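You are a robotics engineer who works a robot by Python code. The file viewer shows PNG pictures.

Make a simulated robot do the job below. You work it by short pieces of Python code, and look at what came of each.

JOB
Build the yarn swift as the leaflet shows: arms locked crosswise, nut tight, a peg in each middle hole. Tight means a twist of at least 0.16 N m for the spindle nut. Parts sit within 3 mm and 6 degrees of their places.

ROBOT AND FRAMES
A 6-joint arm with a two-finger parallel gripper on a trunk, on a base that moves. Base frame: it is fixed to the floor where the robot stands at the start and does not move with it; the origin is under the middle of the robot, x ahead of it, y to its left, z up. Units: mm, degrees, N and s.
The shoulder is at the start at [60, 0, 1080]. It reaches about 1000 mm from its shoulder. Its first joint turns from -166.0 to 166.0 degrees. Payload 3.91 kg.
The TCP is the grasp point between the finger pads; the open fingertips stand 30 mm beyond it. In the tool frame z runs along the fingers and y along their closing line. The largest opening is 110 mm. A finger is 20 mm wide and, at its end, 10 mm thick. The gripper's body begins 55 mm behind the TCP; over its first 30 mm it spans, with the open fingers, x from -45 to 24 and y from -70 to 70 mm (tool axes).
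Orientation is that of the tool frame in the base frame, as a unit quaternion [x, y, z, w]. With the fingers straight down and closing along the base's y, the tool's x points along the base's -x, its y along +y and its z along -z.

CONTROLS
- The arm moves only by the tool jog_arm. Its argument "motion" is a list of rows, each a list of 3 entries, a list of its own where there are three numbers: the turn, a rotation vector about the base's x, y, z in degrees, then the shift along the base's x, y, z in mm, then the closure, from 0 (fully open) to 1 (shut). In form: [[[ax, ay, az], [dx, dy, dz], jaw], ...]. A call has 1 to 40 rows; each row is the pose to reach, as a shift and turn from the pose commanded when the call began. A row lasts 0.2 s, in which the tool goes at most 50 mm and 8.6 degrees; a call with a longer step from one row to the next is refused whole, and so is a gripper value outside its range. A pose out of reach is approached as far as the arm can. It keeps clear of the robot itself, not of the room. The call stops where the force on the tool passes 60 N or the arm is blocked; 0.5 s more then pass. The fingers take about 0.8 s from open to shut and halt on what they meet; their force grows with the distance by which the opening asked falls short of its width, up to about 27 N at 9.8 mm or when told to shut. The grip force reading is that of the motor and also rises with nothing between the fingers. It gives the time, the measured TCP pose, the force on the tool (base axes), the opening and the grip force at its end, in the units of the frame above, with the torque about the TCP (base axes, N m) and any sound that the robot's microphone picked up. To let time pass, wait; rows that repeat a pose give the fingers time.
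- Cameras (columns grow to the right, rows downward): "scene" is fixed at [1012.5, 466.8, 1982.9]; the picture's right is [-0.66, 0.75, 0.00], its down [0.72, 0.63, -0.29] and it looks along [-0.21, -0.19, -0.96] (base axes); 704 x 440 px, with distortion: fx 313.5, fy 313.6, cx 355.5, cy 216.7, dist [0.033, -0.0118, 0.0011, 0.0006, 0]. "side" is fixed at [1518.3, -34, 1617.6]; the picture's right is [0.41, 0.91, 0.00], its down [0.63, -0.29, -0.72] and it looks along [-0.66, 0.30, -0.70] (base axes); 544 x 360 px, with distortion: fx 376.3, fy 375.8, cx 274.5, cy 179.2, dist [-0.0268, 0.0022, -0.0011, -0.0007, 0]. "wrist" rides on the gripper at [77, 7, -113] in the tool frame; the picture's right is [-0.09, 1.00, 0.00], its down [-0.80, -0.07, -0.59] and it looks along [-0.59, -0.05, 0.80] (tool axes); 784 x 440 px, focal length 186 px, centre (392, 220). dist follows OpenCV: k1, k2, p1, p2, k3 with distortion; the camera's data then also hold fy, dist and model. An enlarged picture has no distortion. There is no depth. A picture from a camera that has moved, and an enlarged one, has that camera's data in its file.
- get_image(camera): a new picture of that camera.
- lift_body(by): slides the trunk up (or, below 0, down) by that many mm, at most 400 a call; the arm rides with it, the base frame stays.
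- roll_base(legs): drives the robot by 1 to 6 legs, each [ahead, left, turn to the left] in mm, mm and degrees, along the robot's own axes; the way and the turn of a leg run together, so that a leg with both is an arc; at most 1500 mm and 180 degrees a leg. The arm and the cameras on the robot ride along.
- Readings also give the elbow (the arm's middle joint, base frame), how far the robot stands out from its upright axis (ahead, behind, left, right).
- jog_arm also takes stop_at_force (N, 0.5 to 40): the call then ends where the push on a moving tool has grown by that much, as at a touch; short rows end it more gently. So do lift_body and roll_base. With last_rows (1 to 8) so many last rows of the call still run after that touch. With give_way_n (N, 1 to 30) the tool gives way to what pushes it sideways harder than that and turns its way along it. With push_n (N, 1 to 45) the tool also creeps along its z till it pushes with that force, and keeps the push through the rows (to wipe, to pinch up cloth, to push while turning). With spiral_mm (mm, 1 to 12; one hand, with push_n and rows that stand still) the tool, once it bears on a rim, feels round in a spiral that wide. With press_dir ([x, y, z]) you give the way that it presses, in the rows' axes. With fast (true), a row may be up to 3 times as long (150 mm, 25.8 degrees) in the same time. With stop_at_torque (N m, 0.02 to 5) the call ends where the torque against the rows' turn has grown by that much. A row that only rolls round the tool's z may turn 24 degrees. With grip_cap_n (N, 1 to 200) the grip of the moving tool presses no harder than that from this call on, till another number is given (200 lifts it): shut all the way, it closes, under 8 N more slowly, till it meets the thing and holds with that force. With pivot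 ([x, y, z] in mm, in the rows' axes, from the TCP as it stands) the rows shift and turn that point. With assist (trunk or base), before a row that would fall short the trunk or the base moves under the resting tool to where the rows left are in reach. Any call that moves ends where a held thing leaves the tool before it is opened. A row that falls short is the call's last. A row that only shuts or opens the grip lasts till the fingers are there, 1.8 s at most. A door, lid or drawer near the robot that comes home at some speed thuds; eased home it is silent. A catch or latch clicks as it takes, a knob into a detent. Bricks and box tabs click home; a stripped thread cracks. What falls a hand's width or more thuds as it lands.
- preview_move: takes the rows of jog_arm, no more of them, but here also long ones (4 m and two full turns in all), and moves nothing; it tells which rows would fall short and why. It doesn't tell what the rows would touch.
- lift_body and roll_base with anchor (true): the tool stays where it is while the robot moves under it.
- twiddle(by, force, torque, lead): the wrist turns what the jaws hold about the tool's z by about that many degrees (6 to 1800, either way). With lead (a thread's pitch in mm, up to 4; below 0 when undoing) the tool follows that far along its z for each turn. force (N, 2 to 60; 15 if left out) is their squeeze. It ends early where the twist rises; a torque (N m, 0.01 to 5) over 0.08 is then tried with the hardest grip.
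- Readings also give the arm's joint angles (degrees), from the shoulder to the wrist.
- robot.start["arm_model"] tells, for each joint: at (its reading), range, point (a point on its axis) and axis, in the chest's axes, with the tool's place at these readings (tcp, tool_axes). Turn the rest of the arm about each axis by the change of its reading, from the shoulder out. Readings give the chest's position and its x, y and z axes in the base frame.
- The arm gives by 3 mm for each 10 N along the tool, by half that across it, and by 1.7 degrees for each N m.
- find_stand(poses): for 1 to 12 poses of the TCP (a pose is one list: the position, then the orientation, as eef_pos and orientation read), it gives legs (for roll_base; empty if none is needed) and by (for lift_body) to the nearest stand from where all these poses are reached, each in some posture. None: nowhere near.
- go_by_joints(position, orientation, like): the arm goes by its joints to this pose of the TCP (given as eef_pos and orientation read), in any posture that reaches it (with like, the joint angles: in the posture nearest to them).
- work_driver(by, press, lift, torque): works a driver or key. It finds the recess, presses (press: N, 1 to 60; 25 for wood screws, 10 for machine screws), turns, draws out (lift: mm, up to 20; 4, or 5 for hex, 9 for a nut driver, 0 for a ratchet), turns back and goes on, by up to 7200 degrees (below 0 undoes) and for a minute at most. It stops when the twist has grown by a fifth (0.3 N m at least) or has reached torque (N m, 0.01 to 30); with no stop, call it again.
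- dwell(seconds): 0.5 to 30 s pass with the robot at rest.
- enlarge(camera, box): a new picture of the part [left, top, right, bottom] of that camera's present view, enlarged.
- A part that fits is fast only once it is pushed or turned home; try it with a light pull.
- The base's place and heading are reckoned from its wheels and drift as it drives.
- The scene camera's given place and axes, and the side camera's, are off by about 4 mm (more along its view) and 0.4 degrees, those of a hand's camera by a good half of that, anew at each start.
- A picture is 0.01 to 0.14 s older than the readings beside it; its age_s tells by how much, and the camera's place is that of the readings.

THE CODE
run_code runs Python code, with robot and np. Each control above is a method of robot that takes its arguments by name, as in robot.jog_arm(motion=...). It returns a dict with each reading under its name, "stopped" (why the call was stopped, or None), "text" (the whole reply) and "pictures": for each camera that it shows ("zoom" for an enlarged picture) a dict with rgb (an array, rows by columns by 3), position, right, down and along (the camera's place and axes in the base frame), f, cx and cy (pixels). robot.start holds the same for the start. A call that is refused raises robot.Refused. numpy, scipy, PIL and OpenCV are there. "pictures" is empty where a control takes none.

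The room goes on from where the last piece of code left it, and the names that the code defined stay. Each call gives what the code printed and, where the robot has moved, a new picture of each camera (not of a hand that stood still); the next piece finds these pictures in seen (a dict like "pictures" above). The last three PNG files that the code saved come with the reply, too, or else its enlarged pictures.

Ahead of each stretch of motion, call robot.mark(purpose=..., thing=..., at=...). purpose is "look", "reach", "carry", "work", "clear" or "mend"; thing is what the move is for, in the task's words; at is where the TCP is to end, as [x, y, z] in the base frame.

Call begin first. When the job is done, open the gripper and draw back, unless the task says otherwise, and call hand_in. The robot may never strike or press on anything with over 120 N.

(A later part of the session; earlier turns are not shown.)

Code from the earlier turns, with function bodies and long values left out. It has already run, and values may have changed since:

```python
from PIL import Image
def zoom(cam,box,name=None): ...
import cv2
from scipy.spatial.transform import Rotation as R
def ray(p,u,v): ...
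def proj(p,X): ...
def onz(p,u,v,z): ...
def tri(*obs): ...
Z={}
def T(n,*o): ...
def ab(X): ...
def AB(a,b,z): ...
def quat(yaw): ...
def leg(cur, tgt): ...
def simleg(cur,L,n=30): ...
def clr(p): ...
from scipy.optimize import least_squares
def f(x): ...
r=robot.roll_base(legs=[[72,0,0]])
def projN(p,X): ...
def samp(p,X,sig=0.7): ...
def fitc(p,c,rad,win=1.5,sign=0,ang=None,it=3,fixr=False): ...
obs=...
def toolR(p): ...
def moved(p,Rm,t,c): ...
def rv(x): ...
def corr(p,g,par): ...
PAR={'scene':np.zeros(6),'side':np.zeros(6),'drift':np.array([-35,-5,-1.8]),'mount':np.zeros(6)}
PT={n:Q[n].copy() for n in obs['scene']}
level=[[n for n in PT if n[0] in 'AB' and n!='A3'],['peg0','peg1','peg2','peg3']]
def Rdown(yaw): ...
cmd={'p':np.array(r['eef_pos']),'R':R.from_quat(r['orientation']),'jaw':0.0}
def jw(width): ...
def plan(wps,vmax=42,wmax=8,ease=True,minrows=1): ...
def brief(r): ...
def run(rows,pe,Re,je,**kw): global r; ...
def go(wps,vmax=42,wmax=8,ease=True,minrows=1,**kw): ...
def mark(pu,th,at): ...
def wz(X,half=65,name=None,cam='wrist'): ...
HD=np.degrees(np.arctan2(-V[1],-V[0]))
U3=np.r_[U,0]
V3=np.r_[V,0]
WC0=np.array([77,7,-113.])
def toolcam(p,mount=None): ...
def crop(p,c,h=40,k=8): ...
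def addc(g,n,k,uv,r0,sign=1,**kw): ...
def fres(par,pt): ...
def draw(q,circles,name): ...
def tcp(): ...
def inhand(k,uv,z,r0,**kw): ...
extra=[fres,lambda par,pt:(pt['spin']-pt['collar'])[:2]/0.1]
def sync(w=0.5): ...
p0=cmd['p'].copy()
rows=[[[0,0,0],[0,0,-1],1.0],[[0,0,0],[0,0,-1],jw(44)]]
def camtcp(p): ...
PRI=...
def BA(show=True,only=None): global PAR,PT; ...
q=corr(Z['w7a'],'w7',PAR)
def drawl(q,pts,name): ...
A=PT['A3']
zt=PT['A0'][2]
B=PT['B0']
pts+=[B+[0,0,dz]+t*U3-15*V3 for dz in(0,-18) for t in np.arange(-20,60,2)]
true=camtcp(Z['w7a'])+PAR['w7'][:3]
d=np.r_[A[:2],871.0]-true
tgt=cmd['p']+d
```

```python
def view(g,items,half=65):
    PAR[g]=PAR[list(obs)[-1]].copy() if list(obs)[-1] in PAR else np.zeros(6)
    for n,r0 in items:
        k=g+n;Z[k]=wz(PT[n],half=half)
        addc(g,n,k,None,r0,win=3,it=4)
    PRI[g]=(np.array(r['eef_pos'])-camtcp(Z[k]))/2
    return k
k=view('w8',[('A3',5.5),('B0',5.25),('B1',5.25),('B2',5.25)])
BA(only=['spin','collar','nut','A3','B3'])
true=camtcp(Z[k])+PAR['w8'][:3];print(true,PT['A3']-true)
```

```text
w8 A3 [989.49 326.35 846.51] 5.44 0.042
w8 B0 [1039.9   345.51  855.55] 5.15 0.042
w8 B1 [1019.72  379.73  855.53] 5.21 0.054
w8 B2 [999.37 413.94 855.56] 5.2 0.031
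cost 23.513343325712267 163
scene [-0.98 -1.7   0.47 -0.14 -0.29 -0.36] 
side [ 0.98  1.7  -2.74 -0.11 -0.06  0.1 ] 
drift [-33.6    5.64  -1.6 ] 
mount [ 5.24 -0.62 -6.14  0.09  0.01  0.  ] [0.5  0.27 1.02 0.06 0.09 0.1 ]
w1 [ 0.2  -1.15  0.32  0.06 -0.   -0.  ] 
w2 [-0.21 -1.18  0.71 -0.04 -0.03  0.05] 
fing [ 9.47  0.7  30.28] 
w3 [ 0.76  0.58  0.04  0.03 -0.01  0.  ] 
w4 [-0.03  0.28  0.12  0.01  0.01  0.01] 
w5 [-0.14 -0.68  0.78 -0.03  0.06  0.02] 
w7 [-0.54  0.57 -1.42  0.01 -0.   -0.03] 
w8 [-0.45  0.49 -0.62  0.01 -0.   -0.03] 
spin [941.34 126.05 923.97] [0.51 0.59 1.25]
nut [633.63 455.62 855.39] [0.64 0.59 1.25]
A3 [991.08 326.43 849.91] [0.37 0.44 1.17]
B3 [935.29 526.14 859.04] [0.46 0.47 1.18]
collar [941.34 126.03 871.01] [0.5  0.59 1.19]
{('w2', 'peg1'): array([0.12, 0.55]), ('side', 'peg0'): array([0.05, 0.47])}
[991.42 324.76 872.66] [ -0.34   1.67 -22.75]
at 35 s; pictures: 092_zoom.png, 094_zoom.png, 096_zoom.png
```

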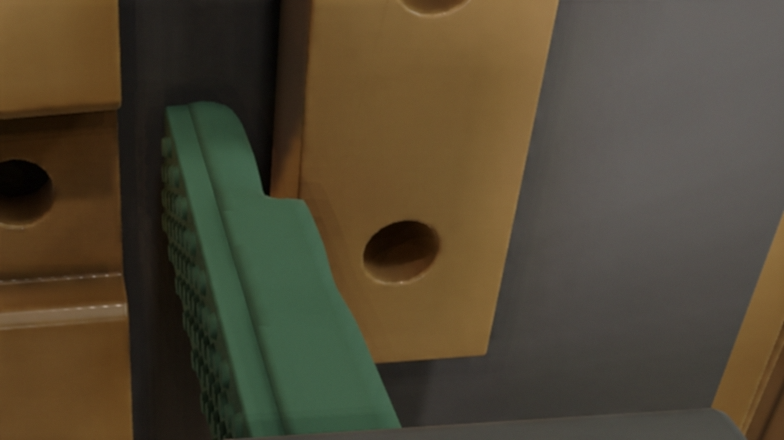

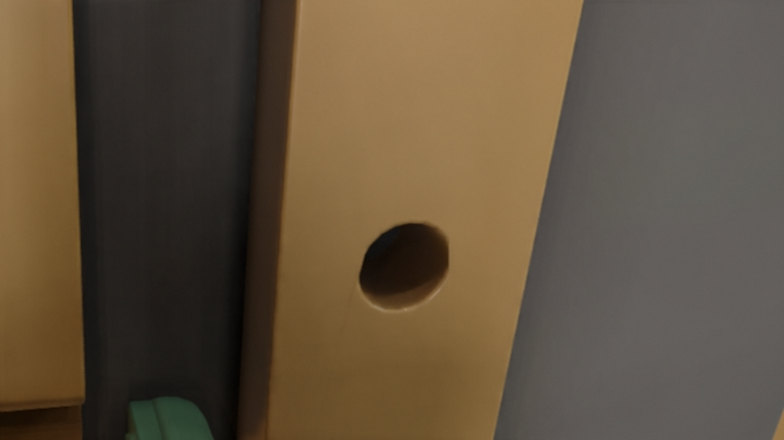

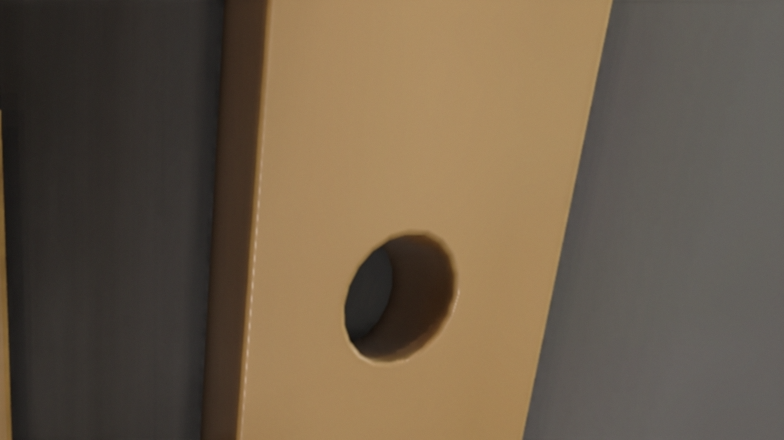

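```python
p0=cmd['p']+0.4*V3
run([[[0,0,0],(0.4*V3).tolist(),1.0]],p0,cmd['R'],1.0)
Z['w9']=zoom('wrist',[330,150,460,223])
print(inhand('w9',(384,290),22.75,5.5,sign=1))
if 24<r['gripper_width']<32:
    s_=PT['spin'];off=cmd['p']-PT['A3']
    mark("carry","lower arm (notch up)",[s_[0]+off[0],s_[1]+off[1],922])
    go([(p0+[0,0,35],None,None),(p0+[-8,-35,95],None,None),([s_[0]+off[0]+6,s_[1]+off[1]+25,978],None,None),([s_[0]+off[0],s_[1]+off[1],972],None,None)],vmax=35)
    print(tcp()[0])
    Z['w10']=zoom('wrist',[330,150,460,223],'a.png')
    Z['w10b']=zoom('wrist',[310,110,480,206],'b.png')
    Z['d10']=wz(s_+[0,0,5],half=45,name='c.png',cam='side')
```

```text
{'stopped': None, 't': 35.6, 'eef_pos': [992.3, 325.4, 872.7], 'orientation': [0.498, 0.867, -0.001, 0.0], 'ft_force': [0.0, 1.1, 2.2], 'wrist_torque': [0.06, -0.05, 0.04], 'gripper_width': 29.7, 'gripper_force': 27.0, 'joint angles': [-18.3, 45.3, 0.0, 106.0, 0.0, 28.4, -72.2], "joints allow a turn about the tool's z of": [240.0, -100.0]}
  cmd [992.78 325.73 870.66] meas-cmd [-0.48 -0.33  2.04] rot [-0.1   0.06 -0.21]
(array([ 1.2 ,  0.07, 22.75]), np.float64(5.447275088343727), 0.04602023888165174)
{'stopped': None, 't': 38.0, 'eef_pos': [942.3, 124.0, 971.8], 'orientation': [0.498, 0.867, -0.001, 0.0], 'ft_force': [0.2, -0.5, -1.5], 'wrist_torque': [0.0, -0.05, -0.01], 'gripper_width': 29.7, 'gripper_force': 27.2, 'joint angles': [-27.9, 48.9, 0.0, 70.9, 0.0, 60.0, -62.6], "joints allow a turn about the tool's z of": [230.0, -110.0]}
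  cmd [943.04 125.36 972.  ] meas-cmd [-0.74 -1.36 -0.2 ] rot [-0.1   0.06 -0.21]
[943.09 123.52 972.27]
at 38 s; pictures: scene, wrist, side, a.png, b.png, c.png
```

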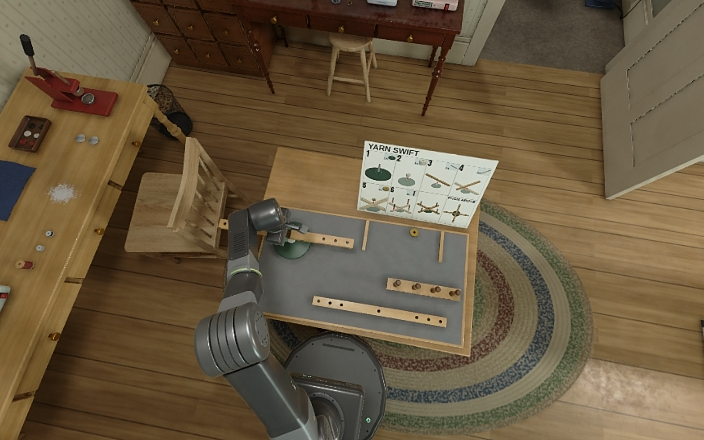

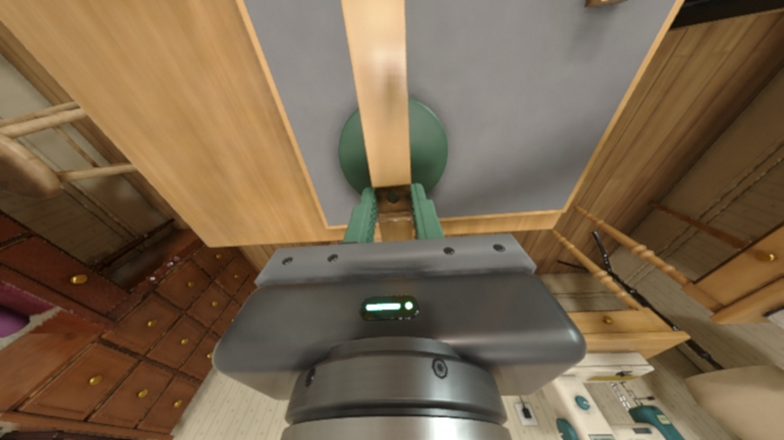

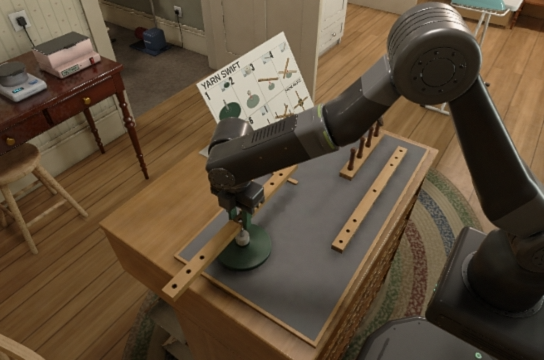

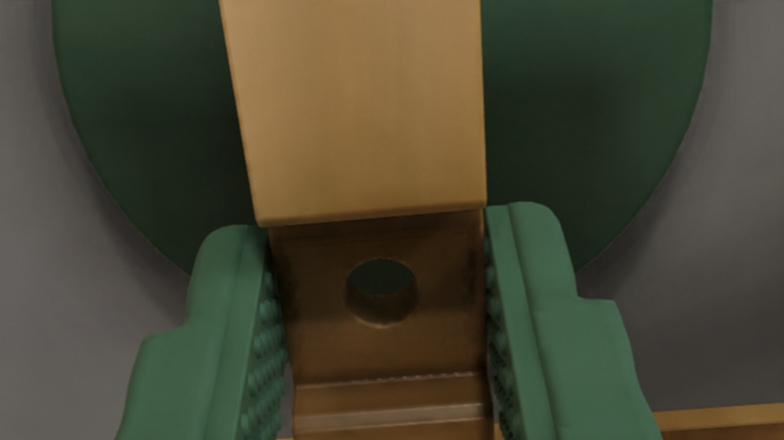

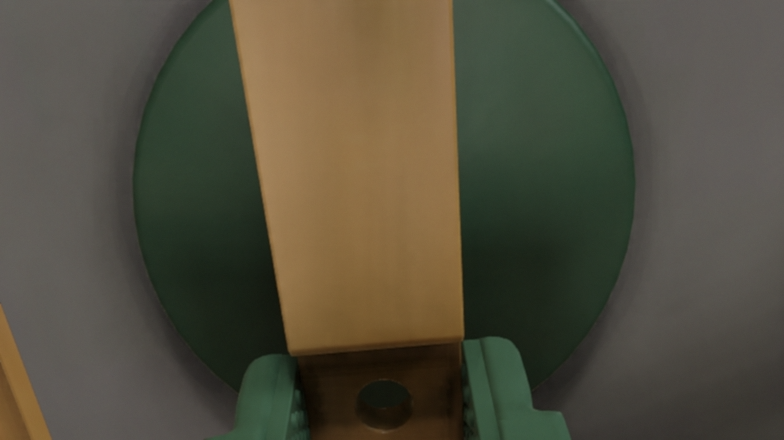

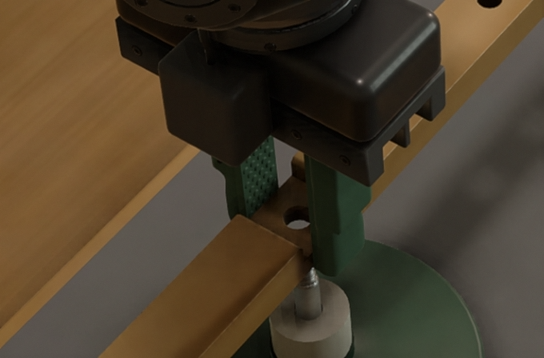

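```python
offs=[-210,-170,-130,0,130,170,210]
def findholes(cam,guess,names,half,r0s,tag):
    out={}
    k=tag;Z[k]=wz(np.mean([guess[n] for n in names],0),half=half,cam=cam,name=tag+'.png')
    q=corr(Z[k],cam,PAR)
    for n,r0 in zip(names,r0s):
        c,rad,e=fitc(q,guess[n],r0,sign=1,win=3,it=4);out[n]=(k,*projN(q,c));print(cam,n,c,round(rad,2),round(e,3))
    return out
def armfit(ob,guess,dz3=-9.1):
    # rigid straight arm: centre(3), yaw, pitch
    def pts(x):
        d=np.array([np.cos(np.radians(x[3])),np.sin(np.radians(x[3])),np.radians(x[4])])
        return {i:x[:3]+o*d+([0,0,dz3] if i==3 else 0) for i,o in enumerate(offs)}
    def f(x):
        pp=pts(x);o=[]
        for q,i,uv in ob: o+=list((projN(q,pp[i])-uv)*np.linalg.norm(pp[i]-q['position'])/q['f'])
        return np.array(o)
    s=least_squares(f,guess);return s.x,s.fun
c0=np.array([941.3,125.5,972-13.6]);g={i:c0+o*U3+([0,0,-9.1] if i==3 else 0) for i,o in enumerate(offs)}
o1=findholes('scene',g,[4,5,6],50,[5.25]*3,'h1');o2=findholes('side',g,[0,1,2],45,[5.25]*3,'h2');o3=findholes('side',g,[4,5,6],45,[5.25]*3,'h3')
q=corr(Z['d10'],'side',PAR);c,rad,e=fitc(q,onz(q,298,218,g[3][2]),5.5,sign=0);print(c,rad,e)
ob=[(corr(Z[k],cam,PAR),i,np.array([a,b])) for cam,o in(('scene',o1),('side',o2),('side',o3)) for i,(k,a,b) in o.items()]
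print(armfit(ob,np.r_[c0,HD-90,0]),PT['spin'],HD+270)
# base rim from the wrist
for k,gname in (('w5b','w5'),('w10b','x')):
    q=corr(Z[k],gname,PAR)
    for z in (850,853): print(k,fitc(q,np.r_[PT['spin'][:2],z],70,win=4,it=5,ang=np.r_[0:360:3]))
print(camtcp(Z['w10'])+toolR(Z['w10'])@inhand('w10',(381,292),22.75,5.5,sign=0)[0])
```

```text
scene 4 [875.69 237.28 958.4 ] 5.31 0.059
scene 5 [855.35 271.71 958.4 ] 5.3 0.054
scene 6 [835.19 306.1  958.4 ] 5.3 0.049
side 0 [1048.1   -55.43  958.4 ] 5.28 0.19
side 1 [1027.83  -21.07  958.4 ] 5.23 0.052
side 2 [1007.61   13.37  958.4 ] 5.24 0.048
side 4 [875.6  237.28 958.4 ] 5.18 0.046
side 5 [855.34 271.68 958.4 ] 5.16 0.071
side 6 [833.8  305.47 958.4 ] 6.61 0.379
[941.75 125.4  949.3 ] 5.755047347022563 0.11548773532648493
(array([ 941.87,  125.24,  958.93, -239.37,   -0.12]), array([-0.12, -0.2 , -0.09, -0.21,  0.08, -0.35, -0.02,  0.13,  0.07,  0.01,  0.05, -0.1 , -0.14, -0.1 , -0.17, -0.13,  0.93,  0.45])) [941.34 126.05 923.97] 120.46567565590158
w5b (array([941.1 , 125.68, 850.  ]), np.float64(70.34283092245238), 0.3105812475429488)
w5b (array([941.91, 126.08, 853.  ]), np.float64(69.55154924931219), 0.3141725719934101)
w10b (array([942.26, 124.68, 850.  ]), np.float64(70.30223459250834), 0.14375249831061154)
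w10b (array([941.83, 125.58, 853.  ]), np.float64(69.43116819791327), 0.13643265339769073)
[942.55 124.52 949.51]
at 38 s; pictures: h1.png, h2.png, h3.png
```

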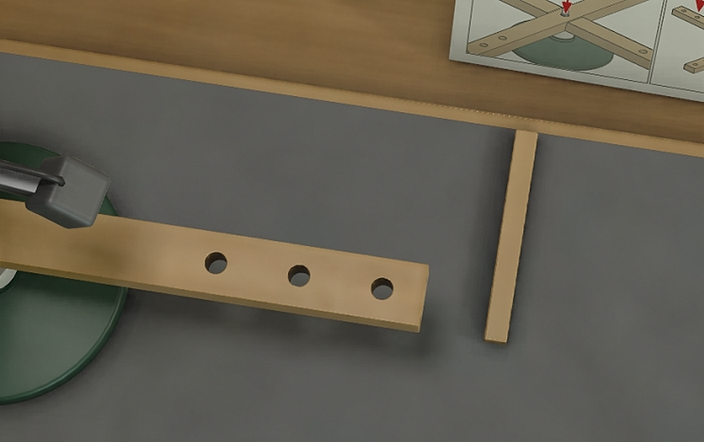

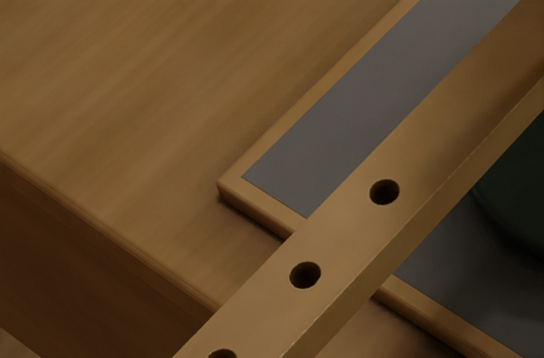

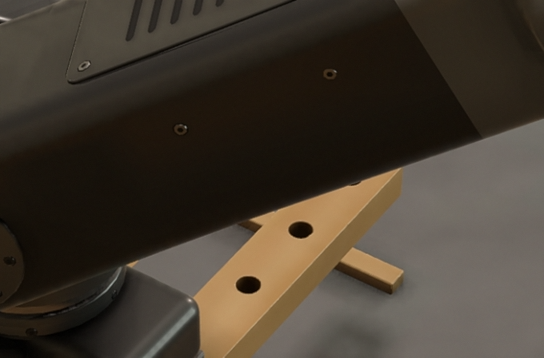

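```python
tgt=cmd['p']+[-0.4,0.65,0]
go([(tgt+[0,0,-5],None,None),(tgt+[0,0,-51.5],None,None)],vmax=5,ease=False,stop_at_force=6)
print(tcp()[0])
Z['d11']=wz(PT['spin']-[0,0,20],half=45,name='b.png',cam='side')
Z['w11']=zoom('wrist',[330,160,460,233],'a.png')
```

```text
{'stopped': None, 't': 40.5, 'eef_pos': [941.7, 124.7, 921.3], 'orientation': [0.498, 0.867, -0.001, 0.0], 'ft_force': [1.4, -1.2, 1.8], 'wrist_torque': [0.01, -0.02, 0.02], 'gripper_width': 29.7, 'gripper_force': 26.6, 'joint angles': [-27.7, 53.1, 0.0, 72.3, 0.1, 54.3, -62.8], "joints allow a turn about the tool's z of": [230.0, -110.0]}
  cmd [942.64 126.01 920.5 ] meas-cmd [-0.94 -1.31  0.8 ] rot [-0.1   0.06 -0.21]
[942.57 124.9  923.37]
at 41 s; pictures: scene, wrist, side, b.png, a.png
```

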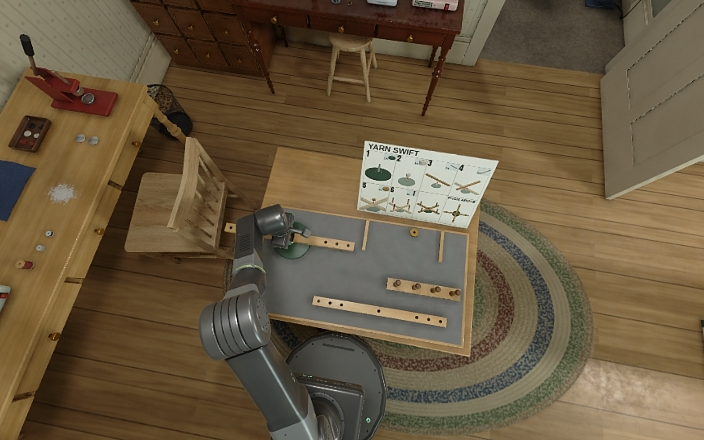

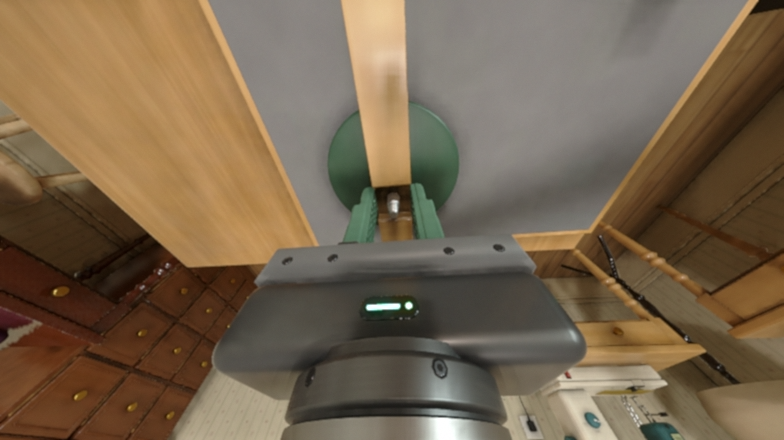

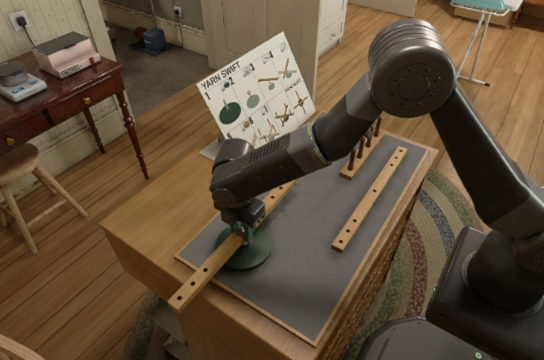

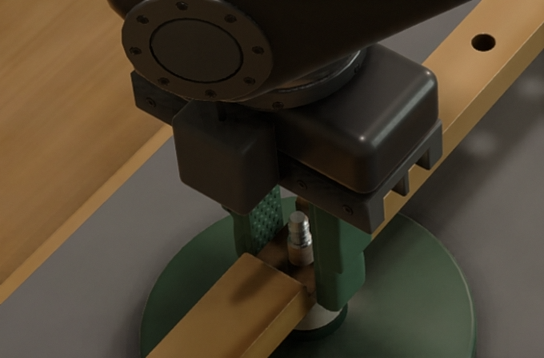

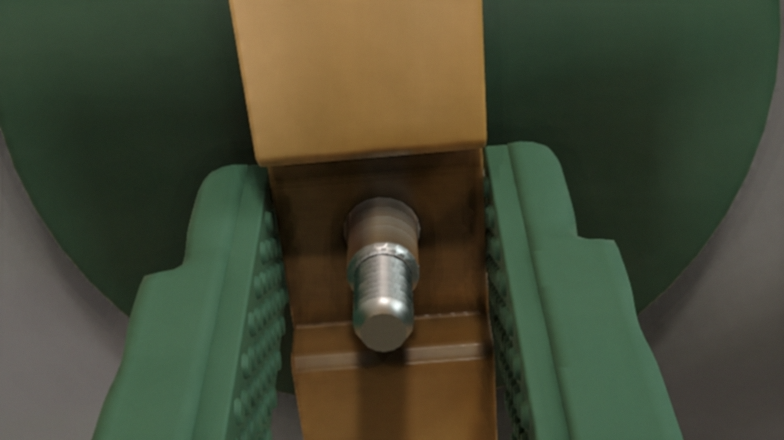

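```python
p0=cmd['p'].copy();SPA=p0.copy()
mark("clear","lower arm (notch up)",p0+[0,0,48])
run([[[0,0,0],[0,0,0],jw(46)]],p0,cmd['R'],jw(46))
G=PT['B3']-29*U3
mark("reach","upper arm (notch down)",[G[0],G[1],873])
go([(p0+[0,0,46],None,None),(np.r_[(p0[:2]*0.85+G[:2]*0.15),980],None,None),(np.r_[(p0[:2]*0.15+G[:2]*0.85),965],None,None),([G[0],G[1],925],None,None)])
print(tcp()[0])
PAR['w12']=np.zeros(6);obs['w12']={}
k=view('w12',[('B3',5.5),('B2',5.25),('B1',5.25)])
```

```text
{'stopped': None, 't': 41.3, 'eef_pos': [941.1, 124.2, 920.3], 'orientation': [0.497, 0.868, 0.0, 0.001], 'ft_force': [0.9, -0.4, -0.5], 'mean force': [0.47, -0.64, 0.92], 'wrist_torque': [-0.02, -0.03, -0.04], 'gripper_width': 45.6, 'gripper_force': 0.2, 'joint angles': [-27.7, 53.3, 0.0, 72.2, 0.1, 54.4, -62.8], "joints allow a turn about the tool's z of": [230.0, -110.0]}
  cmd [942.64 126.01 920.5 ] meas-cmd [-1.54 -1.81 -0.2 ] rot [-0.06 -0.1  -0.05]
{'stopped': None, 't': 44.9, 'eef_pos': [949.6, 499.6, 924.8], 'orientation': [0.497, 0.868, -0.001, 0.0], 'ft_force': [-0.2, -0.1, -0.1], 'wrist_torque': [-0.01, 0.0, -0.02], 'gripper_width': 45.6, 'gripper_force': 0.1, 'joint angles': [6.9, 35.3, 0.0, 111.8, 0.3, 32.8, -97.6], "joints allow a turn about the tool's z of": [270.0, -70.0]}
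  cmd [949.99 501.14 925.  ] meas-cmd [-0.39 -1.54 -0.2 ] rot [-0.1   0.06 -0.05]
[949.81 499.48 923.82]
w12 B3 [935.74 526.5  859.04] 5.42 0.039
w12 B2 [1004.2   411.73  858.98] 4.1 0.46
w12 B1 [1021.26  380.39  858.99] 5.3 0.449
at 45 s; pictures: scene, wrist, side, 122_zoom.png, 124_zoom.png, 126_zoom.png
```

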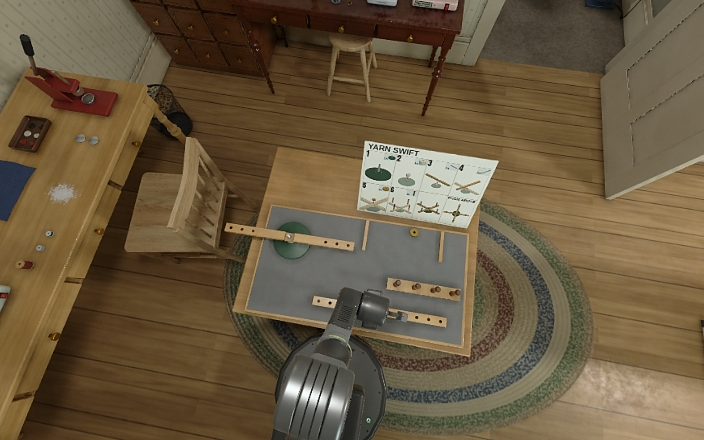

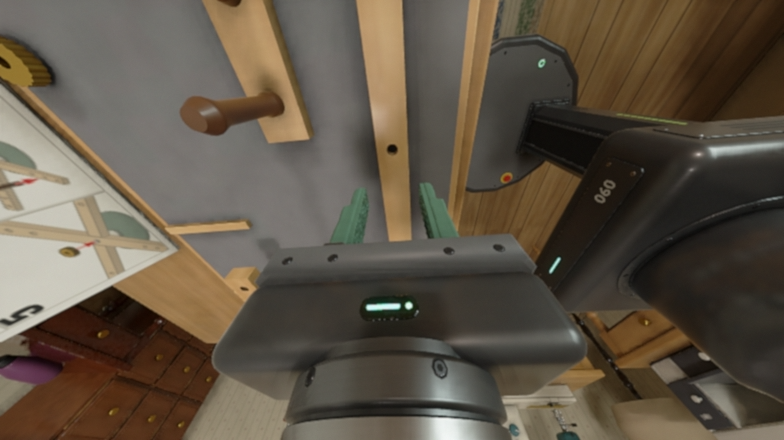

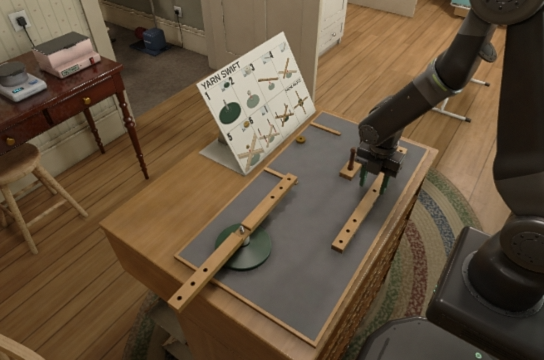

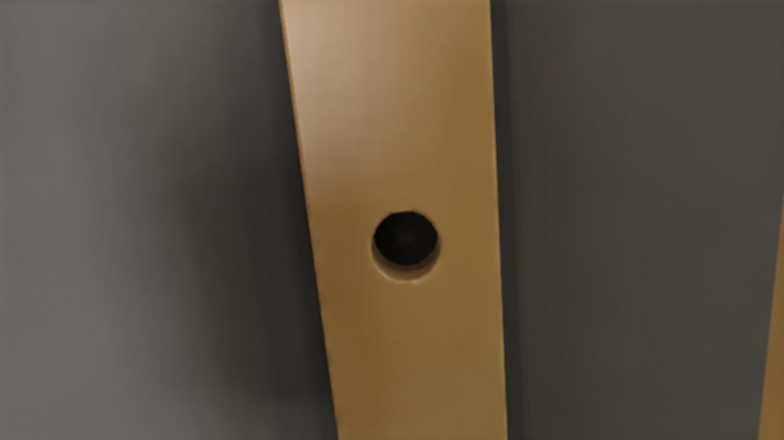

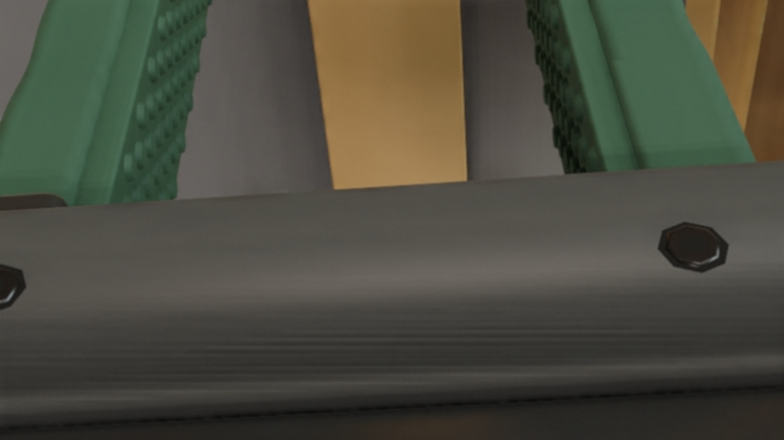

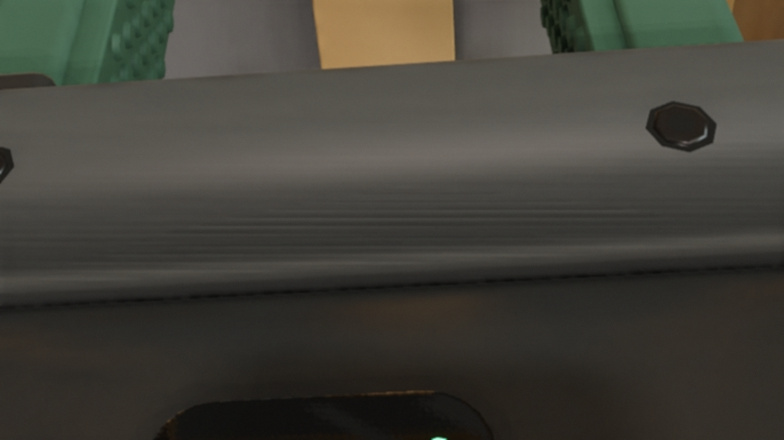

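```python
del obs['w12']['B2'],obs['w12']['B1']
q=corr(Z['w12B3'],'w12',PAR)
rel=fitc(q,PT['B3'],5.5,sign=1)[0]-(camtcp(Z['w12B3'])+PAR['w12'][:3]);print('hole rel',rel@U3,rel@V3,rel[2])
def armpose(c0,dirv,tag,dz3=-9.1,cams=('scene','side'),ends=([0,1,2],[4,5,6])):
    g={i:c0+o*dirv+([0,0,dz3] if i==3 else 0) for i,o in enumerate(offs)};ob=[]
    for cam in cams:
        for j,names in enumerate(ends):
            k=f'{tag}{cam}{j}';Z[k]=wz(np.mean([g[n] for n in names],0),half=55 if cam=='scene' else 48,cam=cam)
            q=corr(Z[k],cam,PAR)
            for n in names:
                c,rad,e=fitc(q,g[n],5.25,sign=1,win=3,it=4)
                ok=abs(rad-5.25)<0.3 and e<0.16
                print(cam,n,c,round(rad,2),round(e,3),ok)
                if ok: ob.append((q,n,projN(q,c)))
    x,f=armfit(ob,np.r_[c0,np.degrees(np.arctan2(dirv[1],dirv[0])),0],dz3);print('fit',x,np.abs(f).max());return x
xa=armpose(np.r_[PT['spin'][:2],909],U3,'A')
print(HD+270)
Z['p0w']=wz(PT['peg0']-[0,0,40],half=80,name='a.png')
Z['dA']=wz(PT['spin']-[0,0,20],half=45,name='b.png',cam='side')
```

```text
hole rel 30.418268134445956 1.5718925735828002 -64.77647397651879
scene 0 [1047.24  -54.22  909.  ] 5.26 0.071 True
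scene 1 [1026.92  -19.79  909.  ] 5.23 0.068 True
scene 2 [1006.65   14.67  909.  ] 5.25 0.06 True
scene 4 [875.04 238.25 909.  ] 5.34 0.064 True
scene 5 [854.71 272.71 909.  ] 5.26 0.075 True
scene 6 [834.5  307.13 909.  ] 5.3 0.053 True
side 0 [1047.45  -54.42  909.  ] 5.28 0.095 True
side 1 [1027.1   -19.98  909.  ] 5.21 0.037 True
side 2 [1006.86   14.43  909.  ] 5.23 0.042 True
side 4 [874.96 238.25 909.  ] 5.17 0.061 True
side 5 [854.68 272.63 909.  ] 5.13 0.068 True
side 6 [834.45 307.09 909.  ] 5.13 0.066 True
fit [940.76 126.38 908.68 120.49   0.02] 0.3647323920521911
120.46567565590158
at 45 s; pictures: a.png, b.png
```

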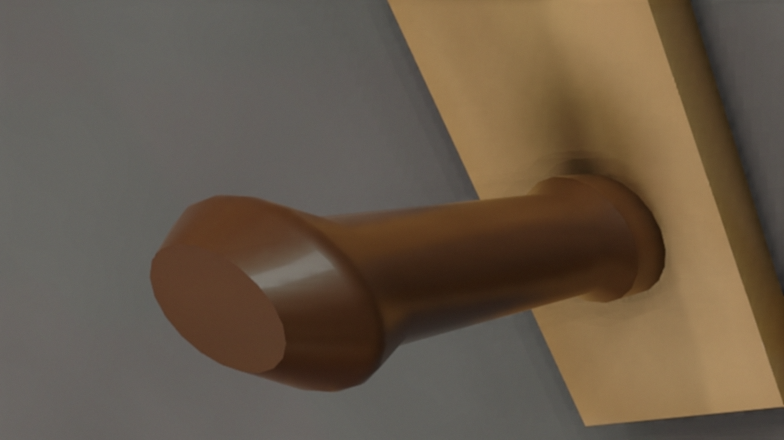

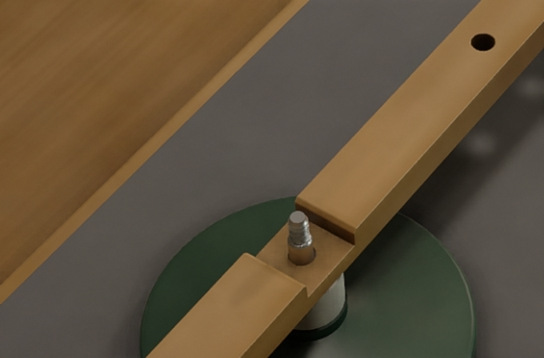

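```python
d=1.9*U3+1.57*V3
rows,pe,Re,je=plan([(cmd['p']+d+[0,0,-25],None,None),(cmd['p']+d+[0,0,-50.5],None,None)],vmax=22)
rows+=[[rows[-1][0],rows[-1][1],1.0]]
run(rows,pe,Re,1.0)
Z['w13']=zoom('wrist',[330,135,460,208],'a.png')
hb=inhand('w13',projN(toolcam(Z['w13']),[28.5,0,14.3]),14.3,5.5,sign=1,win=2.5);print(hb)
```

```text
{'stopped': None, 't': 47.1, 'eef_pos': [950.2, 502.9, 875.0], 'orientation': [0.497, 0.868, -0.001, 0.002], 'ft_force': [-0.6, 1.4, 1.6], 'wrist_torque': [0.23, 0.16, -0.1], 'gripper_width': 29.7, 'gripper_force': 27.0, 'joint angles': [7.4, 42.9, 0.0, 112.6, 0.4, 24.6, -98.3], "joints allow a turn about the tool's z of": [270.0, -70.0]}
  cmd [950.38 503.58 874.5 ] meas-cmd [-0.18 -0.68  0.5 ] rot [-0.21 -0.14 -0.05]
(array([27.83,  0.04, 14.3 ]), np.float64(5.381506681650919), 0.036410336008648514)
at 47 s; pictures: scene, wrist, side, a.png
```

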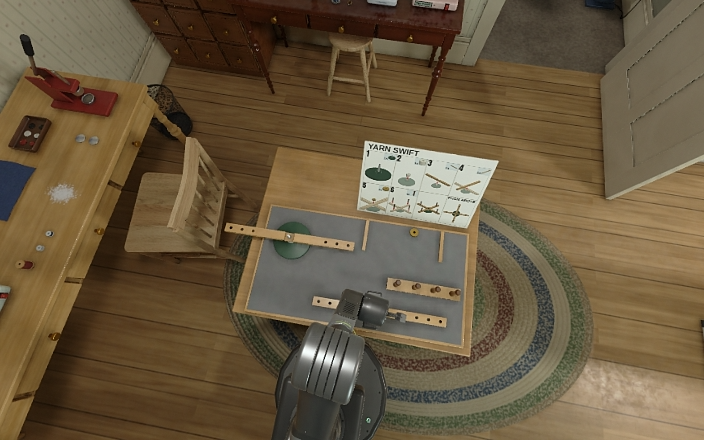

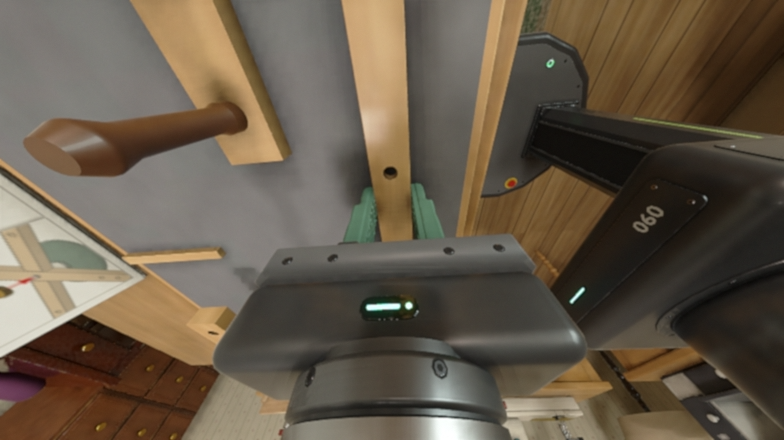

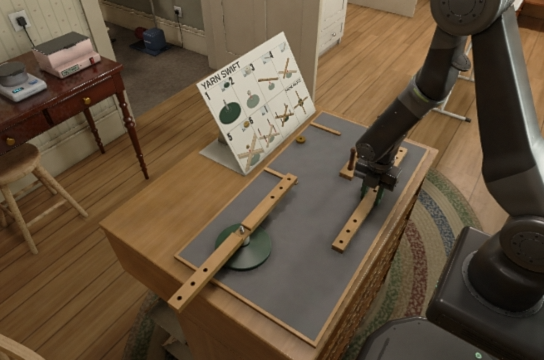

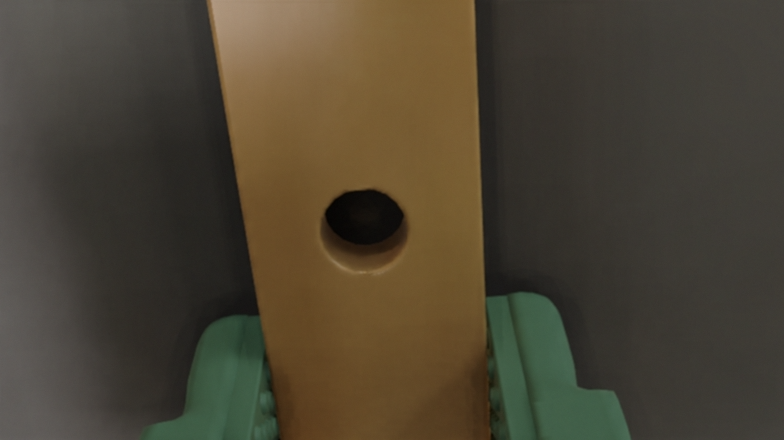

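```python
s_=PT['spin'];E=np.r_[s_[:2],0]-27.8*V3+[0.9,0.3,0]
mark("carry","upper arm (notch down)",[E[0],E[1],923])
p0=cmd['p'].copy()
def mix(t,z): return np.r_[p0[:2]*(1-t)+E[:2]*t,z]
rows,pe,Re,je=plan([(p0+[0,0,45],None,None),(mix(0.06,975),Rdown(HD+88),None),(mix(0.2,992),Rdown(HD+75),None),(mix(0.93,988),Rdown(HD+3),None),(mix(1,972),Rdown(HD),None)],vmax=32,wmax=6.5)
print(robot.preview_move(motion=rows)['text'],len(rows))
run(rows,pe,Re,je)
print(tcp()[0])
Z['w14']=zoom('wrist',[330,135,460,208],'a.png')
Z['d14']=wz(s_+[0,0,5],half=45,name='c.png',cam='side')
```

```text
every row is in reach 19
{'stopped': None, 't': 52.0, 'eef_pos': [915.3, 113.8, 972.8], 'orientation': [0.965, 0.263, 0.0, -0.001], 'ft_force': [0.5, -0.2, -1.5], 'wrist_torque': [-0.06, 0.01, 0.01], 'gripper_width': 29.7, 'gripper_force': 27.3, 'joint angles': [-26.3, 51.6, 0.0, 65.2, -0.2, 63.2, 25.5], "joints allow a turn about the tool's z of": [140.0, -190.0]}
  cmd [918.28 112.26 972.  ] meas-cmd [-2.98  1.54  0.8 ] rot [0.11 0.03 0.02]
[916.44 114.95 973.54]
at 52 s; pictures: scene, wrist, side, a.png, c.png
```

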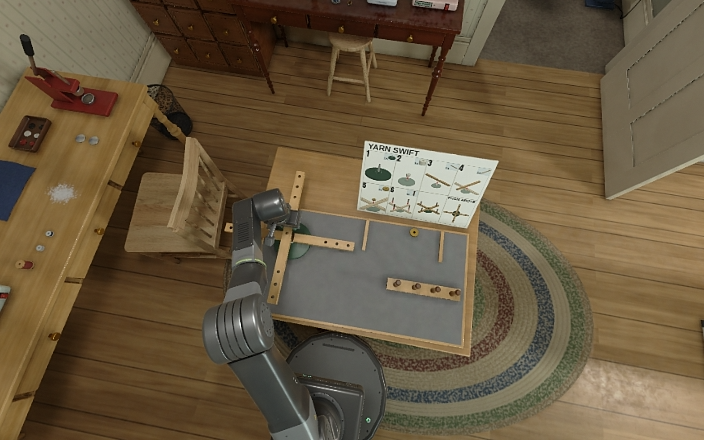

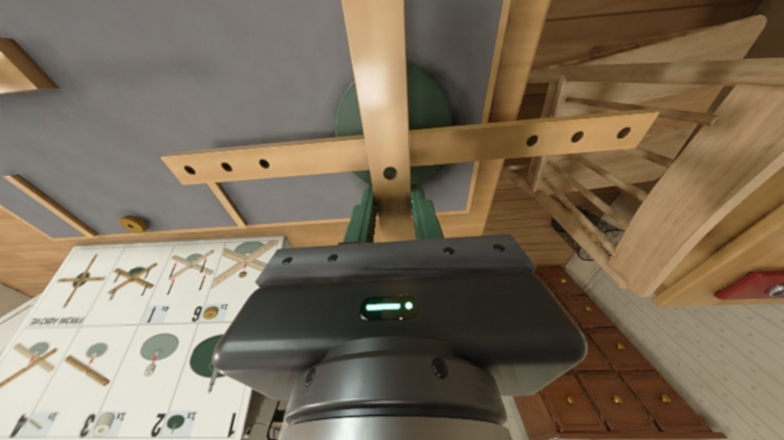

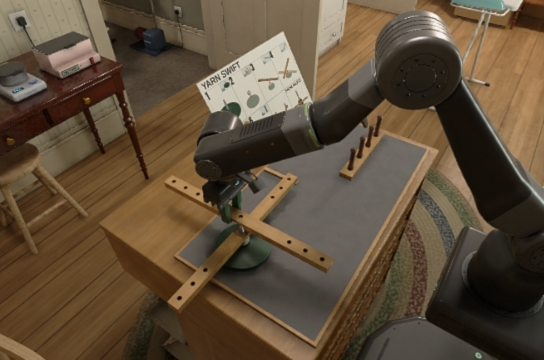

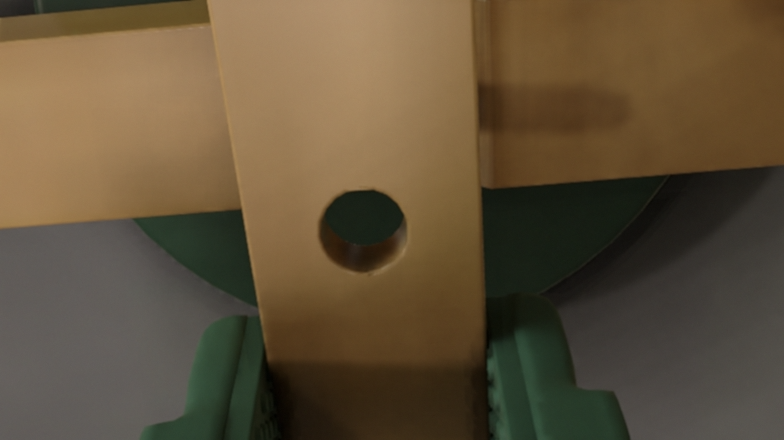

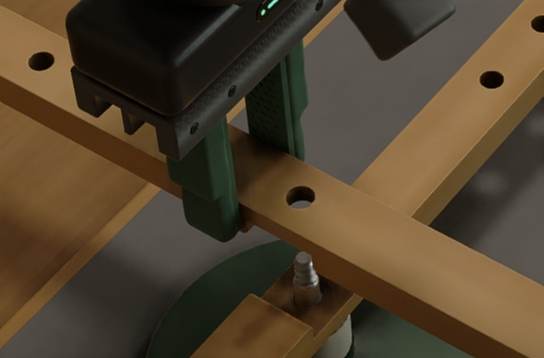

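```python
xb=armpose(np.r_[939.7,128.3,958.5],V3,'B',dz3=0)
q=corr(Z['d14'],'side',PAR);print(fitc(q,xb[:3],5.5,sign=0,win=2))
# wrist view: lower arm and the held hole
xa2=armpose(xa[:3],U3,'Aw',cams=('wrist',))
q=corr(Z['w14'],'x',PAR);print(fitc(q,onz(q,364,231,camtcp(Z['w14'])[2]-14.3),5.5,sign=1))
print(xa,xb)
```

```text
scene 0 [759.49  21.44 958.5 ] 5.22 0.063 True
scene 1 [793.64  41.77 958.5 ] 5.25 0.076 True
scene 2 [827.92  62.19 958.5 ] 5.26 0.075 True
scene 4 [1050.26  194.65  958.5 ] 5.27 0.059 True
scene 5 [1084.58  215.15  958.5 ] 5.25 0.074 True
scene 6 [1118.85  235.65  958.5 ] 5.31 0.08 True
side 0 [761.32  20.05 958.5 ] 5.12 0.082 True
side 1 [795.39  40.44 958.5 ] 5.09 0.073 True
side 2 [829.42  60.99 958.5 ] 5.14 0.065 True
side 4 [1051.29  193.95  958.5 ] 5.19 0.041 True
side 5 [1085.42  214.49  958.5 ] 5.19 0.067 True
side 6 [1119.55  234.98  958.5 ] 5.23 0.038 True
fit [938.87 127.83 956.71  30.84   0.24] 0.3142229762002533
(array([938.96, 127.82, 956.71]), np.float64(5.551804749842364), 0.06495878984153292)
wrist 0 [1048.24  -53.9   908.68] 5.19 0.041 True
wrist 1 [1027.9   -19.41  908.68] 5.22 0.035 True
wrist 2 [1007.37   15.52  908.68] 5.53 0.259 False
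wrist 4 [875.27 239.36 908.68] 5.25 0.075 True
wrist 5 [854.89 273.94 908.68] 5.22 0.039 True
wrist 6 [834.56 308.44 908.68] 5.19 0.039 True
fit [941.51 127.24 908.97 120.52   0.02] 0.03703234693753898
(array([940.24, 129.21, 959.24]), np.float64(5.464712813800648), 0.07366428467532016)
[940.76 126.38 908.68 120.49   0.02] [938.87 127.83 956.71  30.84   0.24]
at 52 s; pictures: 157_zoom.png, 159_zoom.png, 161_zoom.png
```

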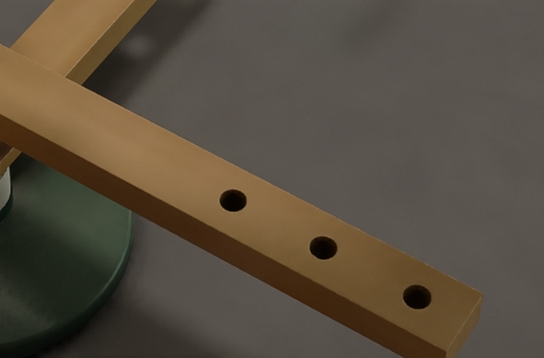

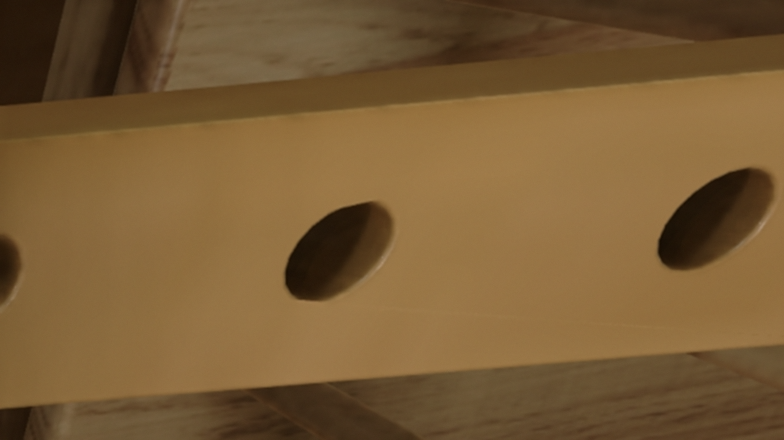

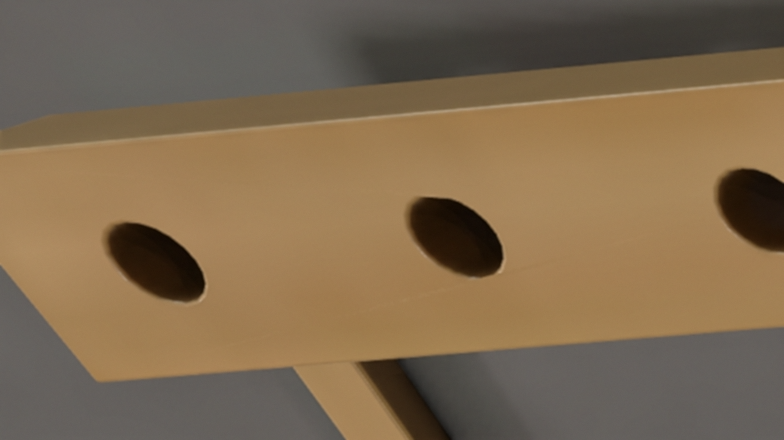

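```python
dR=R.from_rotvec(np.radians(np.array([0,0,-0.35])+0.24*U3))
h=27.8*V3+[0,0,-15]
tgt=cmd['p']+[2.05,-1.65,0]+h-dR.apply(h)
go([(tgt+[0,0,-6],dR*cmd['R'],None),(tgt+[0,0,-49.8],None,None)],vmax=4.5,ease=False,stop_at_force=6)
print(tcp()[0])
Z['d15']=wz(PT['spin']-[0,0,20],half=45,name='b.png',cam='side')
Z['w15']=zoom('wrist',[330,140,460,213],'a.png')
```

```text
{'stopped': "stopped in row 10: the force on the tool changed by as much as was asked; the commanded pose now lies on the row's line, as far along as the tool got", 't': 54.6, 'eef_pos': [917.9, 110.4, 937.3], 'orientation': [0.966, 0.26, -0.001, -0.002], 'ft_force': [-1.9, -0.5, -0.6], 'wrist_torque': [0.0, -0.01, 0.0], 'gripper_width': 29.7, 'gripper_force': 26.8, 'joint angles': [-26.7, 54.6, 0.0, 66.2, -0.2, 59.3, 26.5], "joints allow a turn about the tool's z of": [140.0, -200.0], 'stopped in row 10': "the force on the tool changed by as much as was asked; the commanded pose now lies on the row's line, as far along as the tool got"}
  cmd [917.9 110.4 937.3] meas-cmd [0. 0. 0.] rot [ 0.31 -0.04  0.01]
[918.99 109.39 936.42]
at 55 s; pictures: scene, wrist, side, b.png, a.png
```

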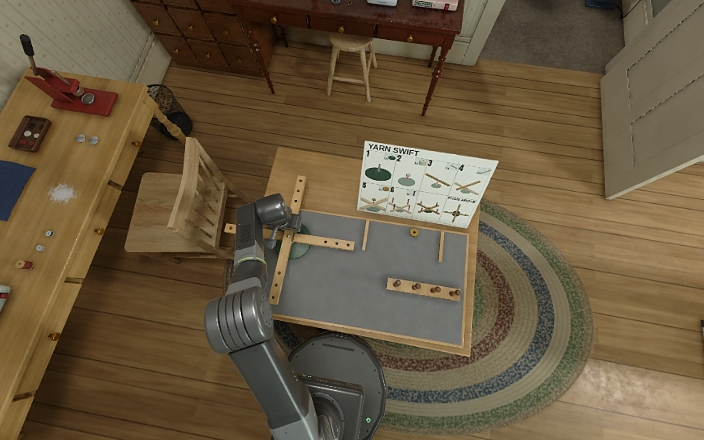

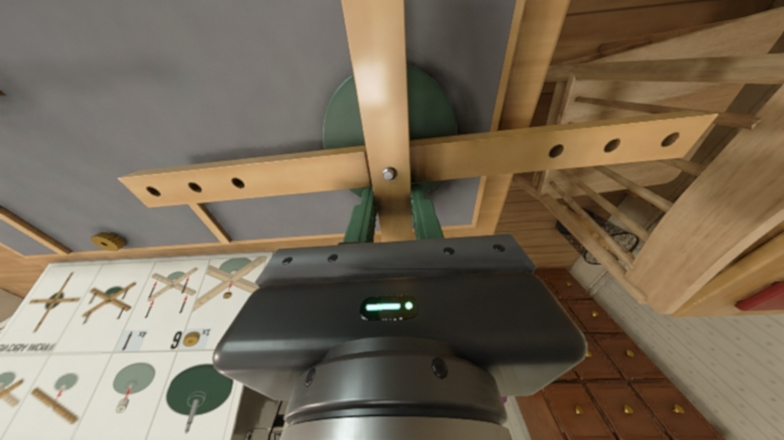

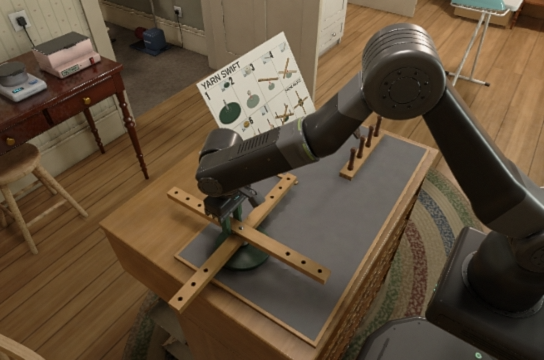

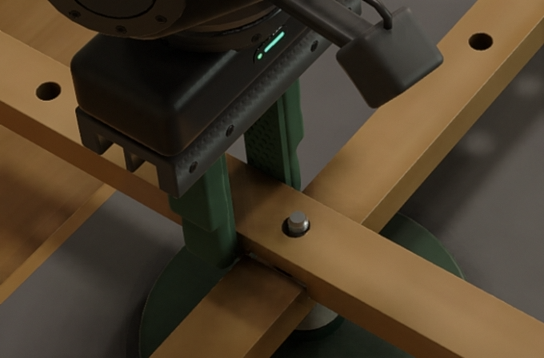

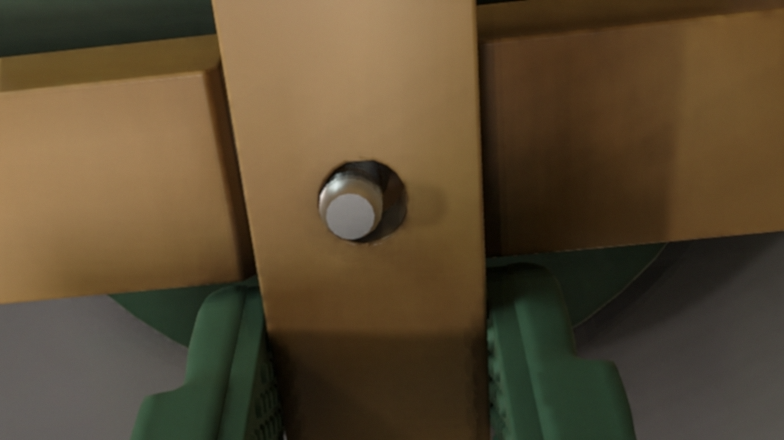

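```python
xb=armpose(np.r_[942,125,921.],V3,'B2',dz3=0)
xa=armpose(xa[:3],U3,'A2',cams=('scene','side'),ends=([0,1,2],[4,5,6]))
q=corr(Z['w15'],'x',PAR);zt=camtcp(Z['w15'])[2]
hc=fitc(q,onz(q,363,201,zt-15),5.5,sign=0);print(hc)
for dz in (2,3,4): 
    sc=fitc(q,onz(q,350,216,zt-15+dz),3.1,sign=0,win=0.8);print(sc,(sc[0]-hc[0])@U3,(sc[0]-hc[0])@V3)
q=corr(Z['d15'],'side',PAR);print('side spin',onz(q,296.5,218,PT['spin'][2]),PT['spin'])
```

```text
scene 0 [761.8   19.88 921.  ] 5.21 0.077 True
scene 1 [796.11  39.77 921.  ] 5.21 0.079 True
scene 2 [830.46  59.85 921.  ] 5.26 0.061 True
scene 4 [1054.27  189.95  921.  ] 5.27 0.065 True
scene 5 [1088.88  210.16  921.  ] 5.3 0.073 True
scene 6 [1123.38  230.27  921.  ] 5.33 0.066 True
side 0 [763.42  18.55 921.  ] 5.12 0.084 True
side 1 [797.48  38.7  921.  ] 5.11 0.063 True
side 2 [831.55  58.87 921.  ] 5.13 0.064 True
side 4 [1054.05  190.26  921.  ] 5.2 0.048 True
side 5 [1088.36  210.61  921.  ] 5.21 0.065 True
side 6 [1122.7  230.9  921. ] 5.25 0.036 True
fit [942.14 124.61 920.27  30.3    0.53] 0.3744536347583922
scene 0 [1049.49  -53.36  908.68] 5.25 0.046 True
scene 1 [1027.67  -18.29  908.68] 5.23 0.502 False
scene 2 [1006.49   14.5   908.68] 3.92 0.188 False
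scene 4 [874.22 237.4  908.68] 5.33 0.06 True
scene 5 [853.54 271.69 908.68] 5.28 0.066 True
scene 6 [832.95 305.88 908.68] 5.28 0.041 True
side 0 [1049.52  -53.43  908.68] 5.36 0.15 True
side 1 [1028.69  -19.22  908.68] 5.21 0.051 True
side 2 [1008.1    15.06  908.68] 5.26 0.059 True
side 4 [873.91 237.64 908.68] 5.13 0.066 True
side 5 [853.23 271.8  908.68] 5.15 0.082 True
side 6 [832.66 306.05 908.68] 5.14 0.073 True
fit [941.19 126.27 908.83 121.09  -0.  ] 0.33612249254811805
(array([942.67, 123.09, 921.42]), np.float64(5.476201741976789), 0.08991868701630956)
(array([940.95, 124.21, 923.42]), np.float64(3.003050627821419), 0.021435829718514432) 1.8335317096612227 -0.9127572240724907
(array([941.35, 124.36, 924.42]), np.float64(2.9789018473807194), 0.022239252847793933) 1.7653102376294252 -0.49340704216511905
(array([941.75, 124.52, 925.42]), np.float64(2.9575183861707353), 0.021616099354785145) 1.6969261590907414 -0.0697195898185158
side spin [941.45 125.77 923.97] [941.34 126.05 923.97]
at 55 s; pictures: 179_zoom.png, 181_zoom.png, 183_zoom.png
```

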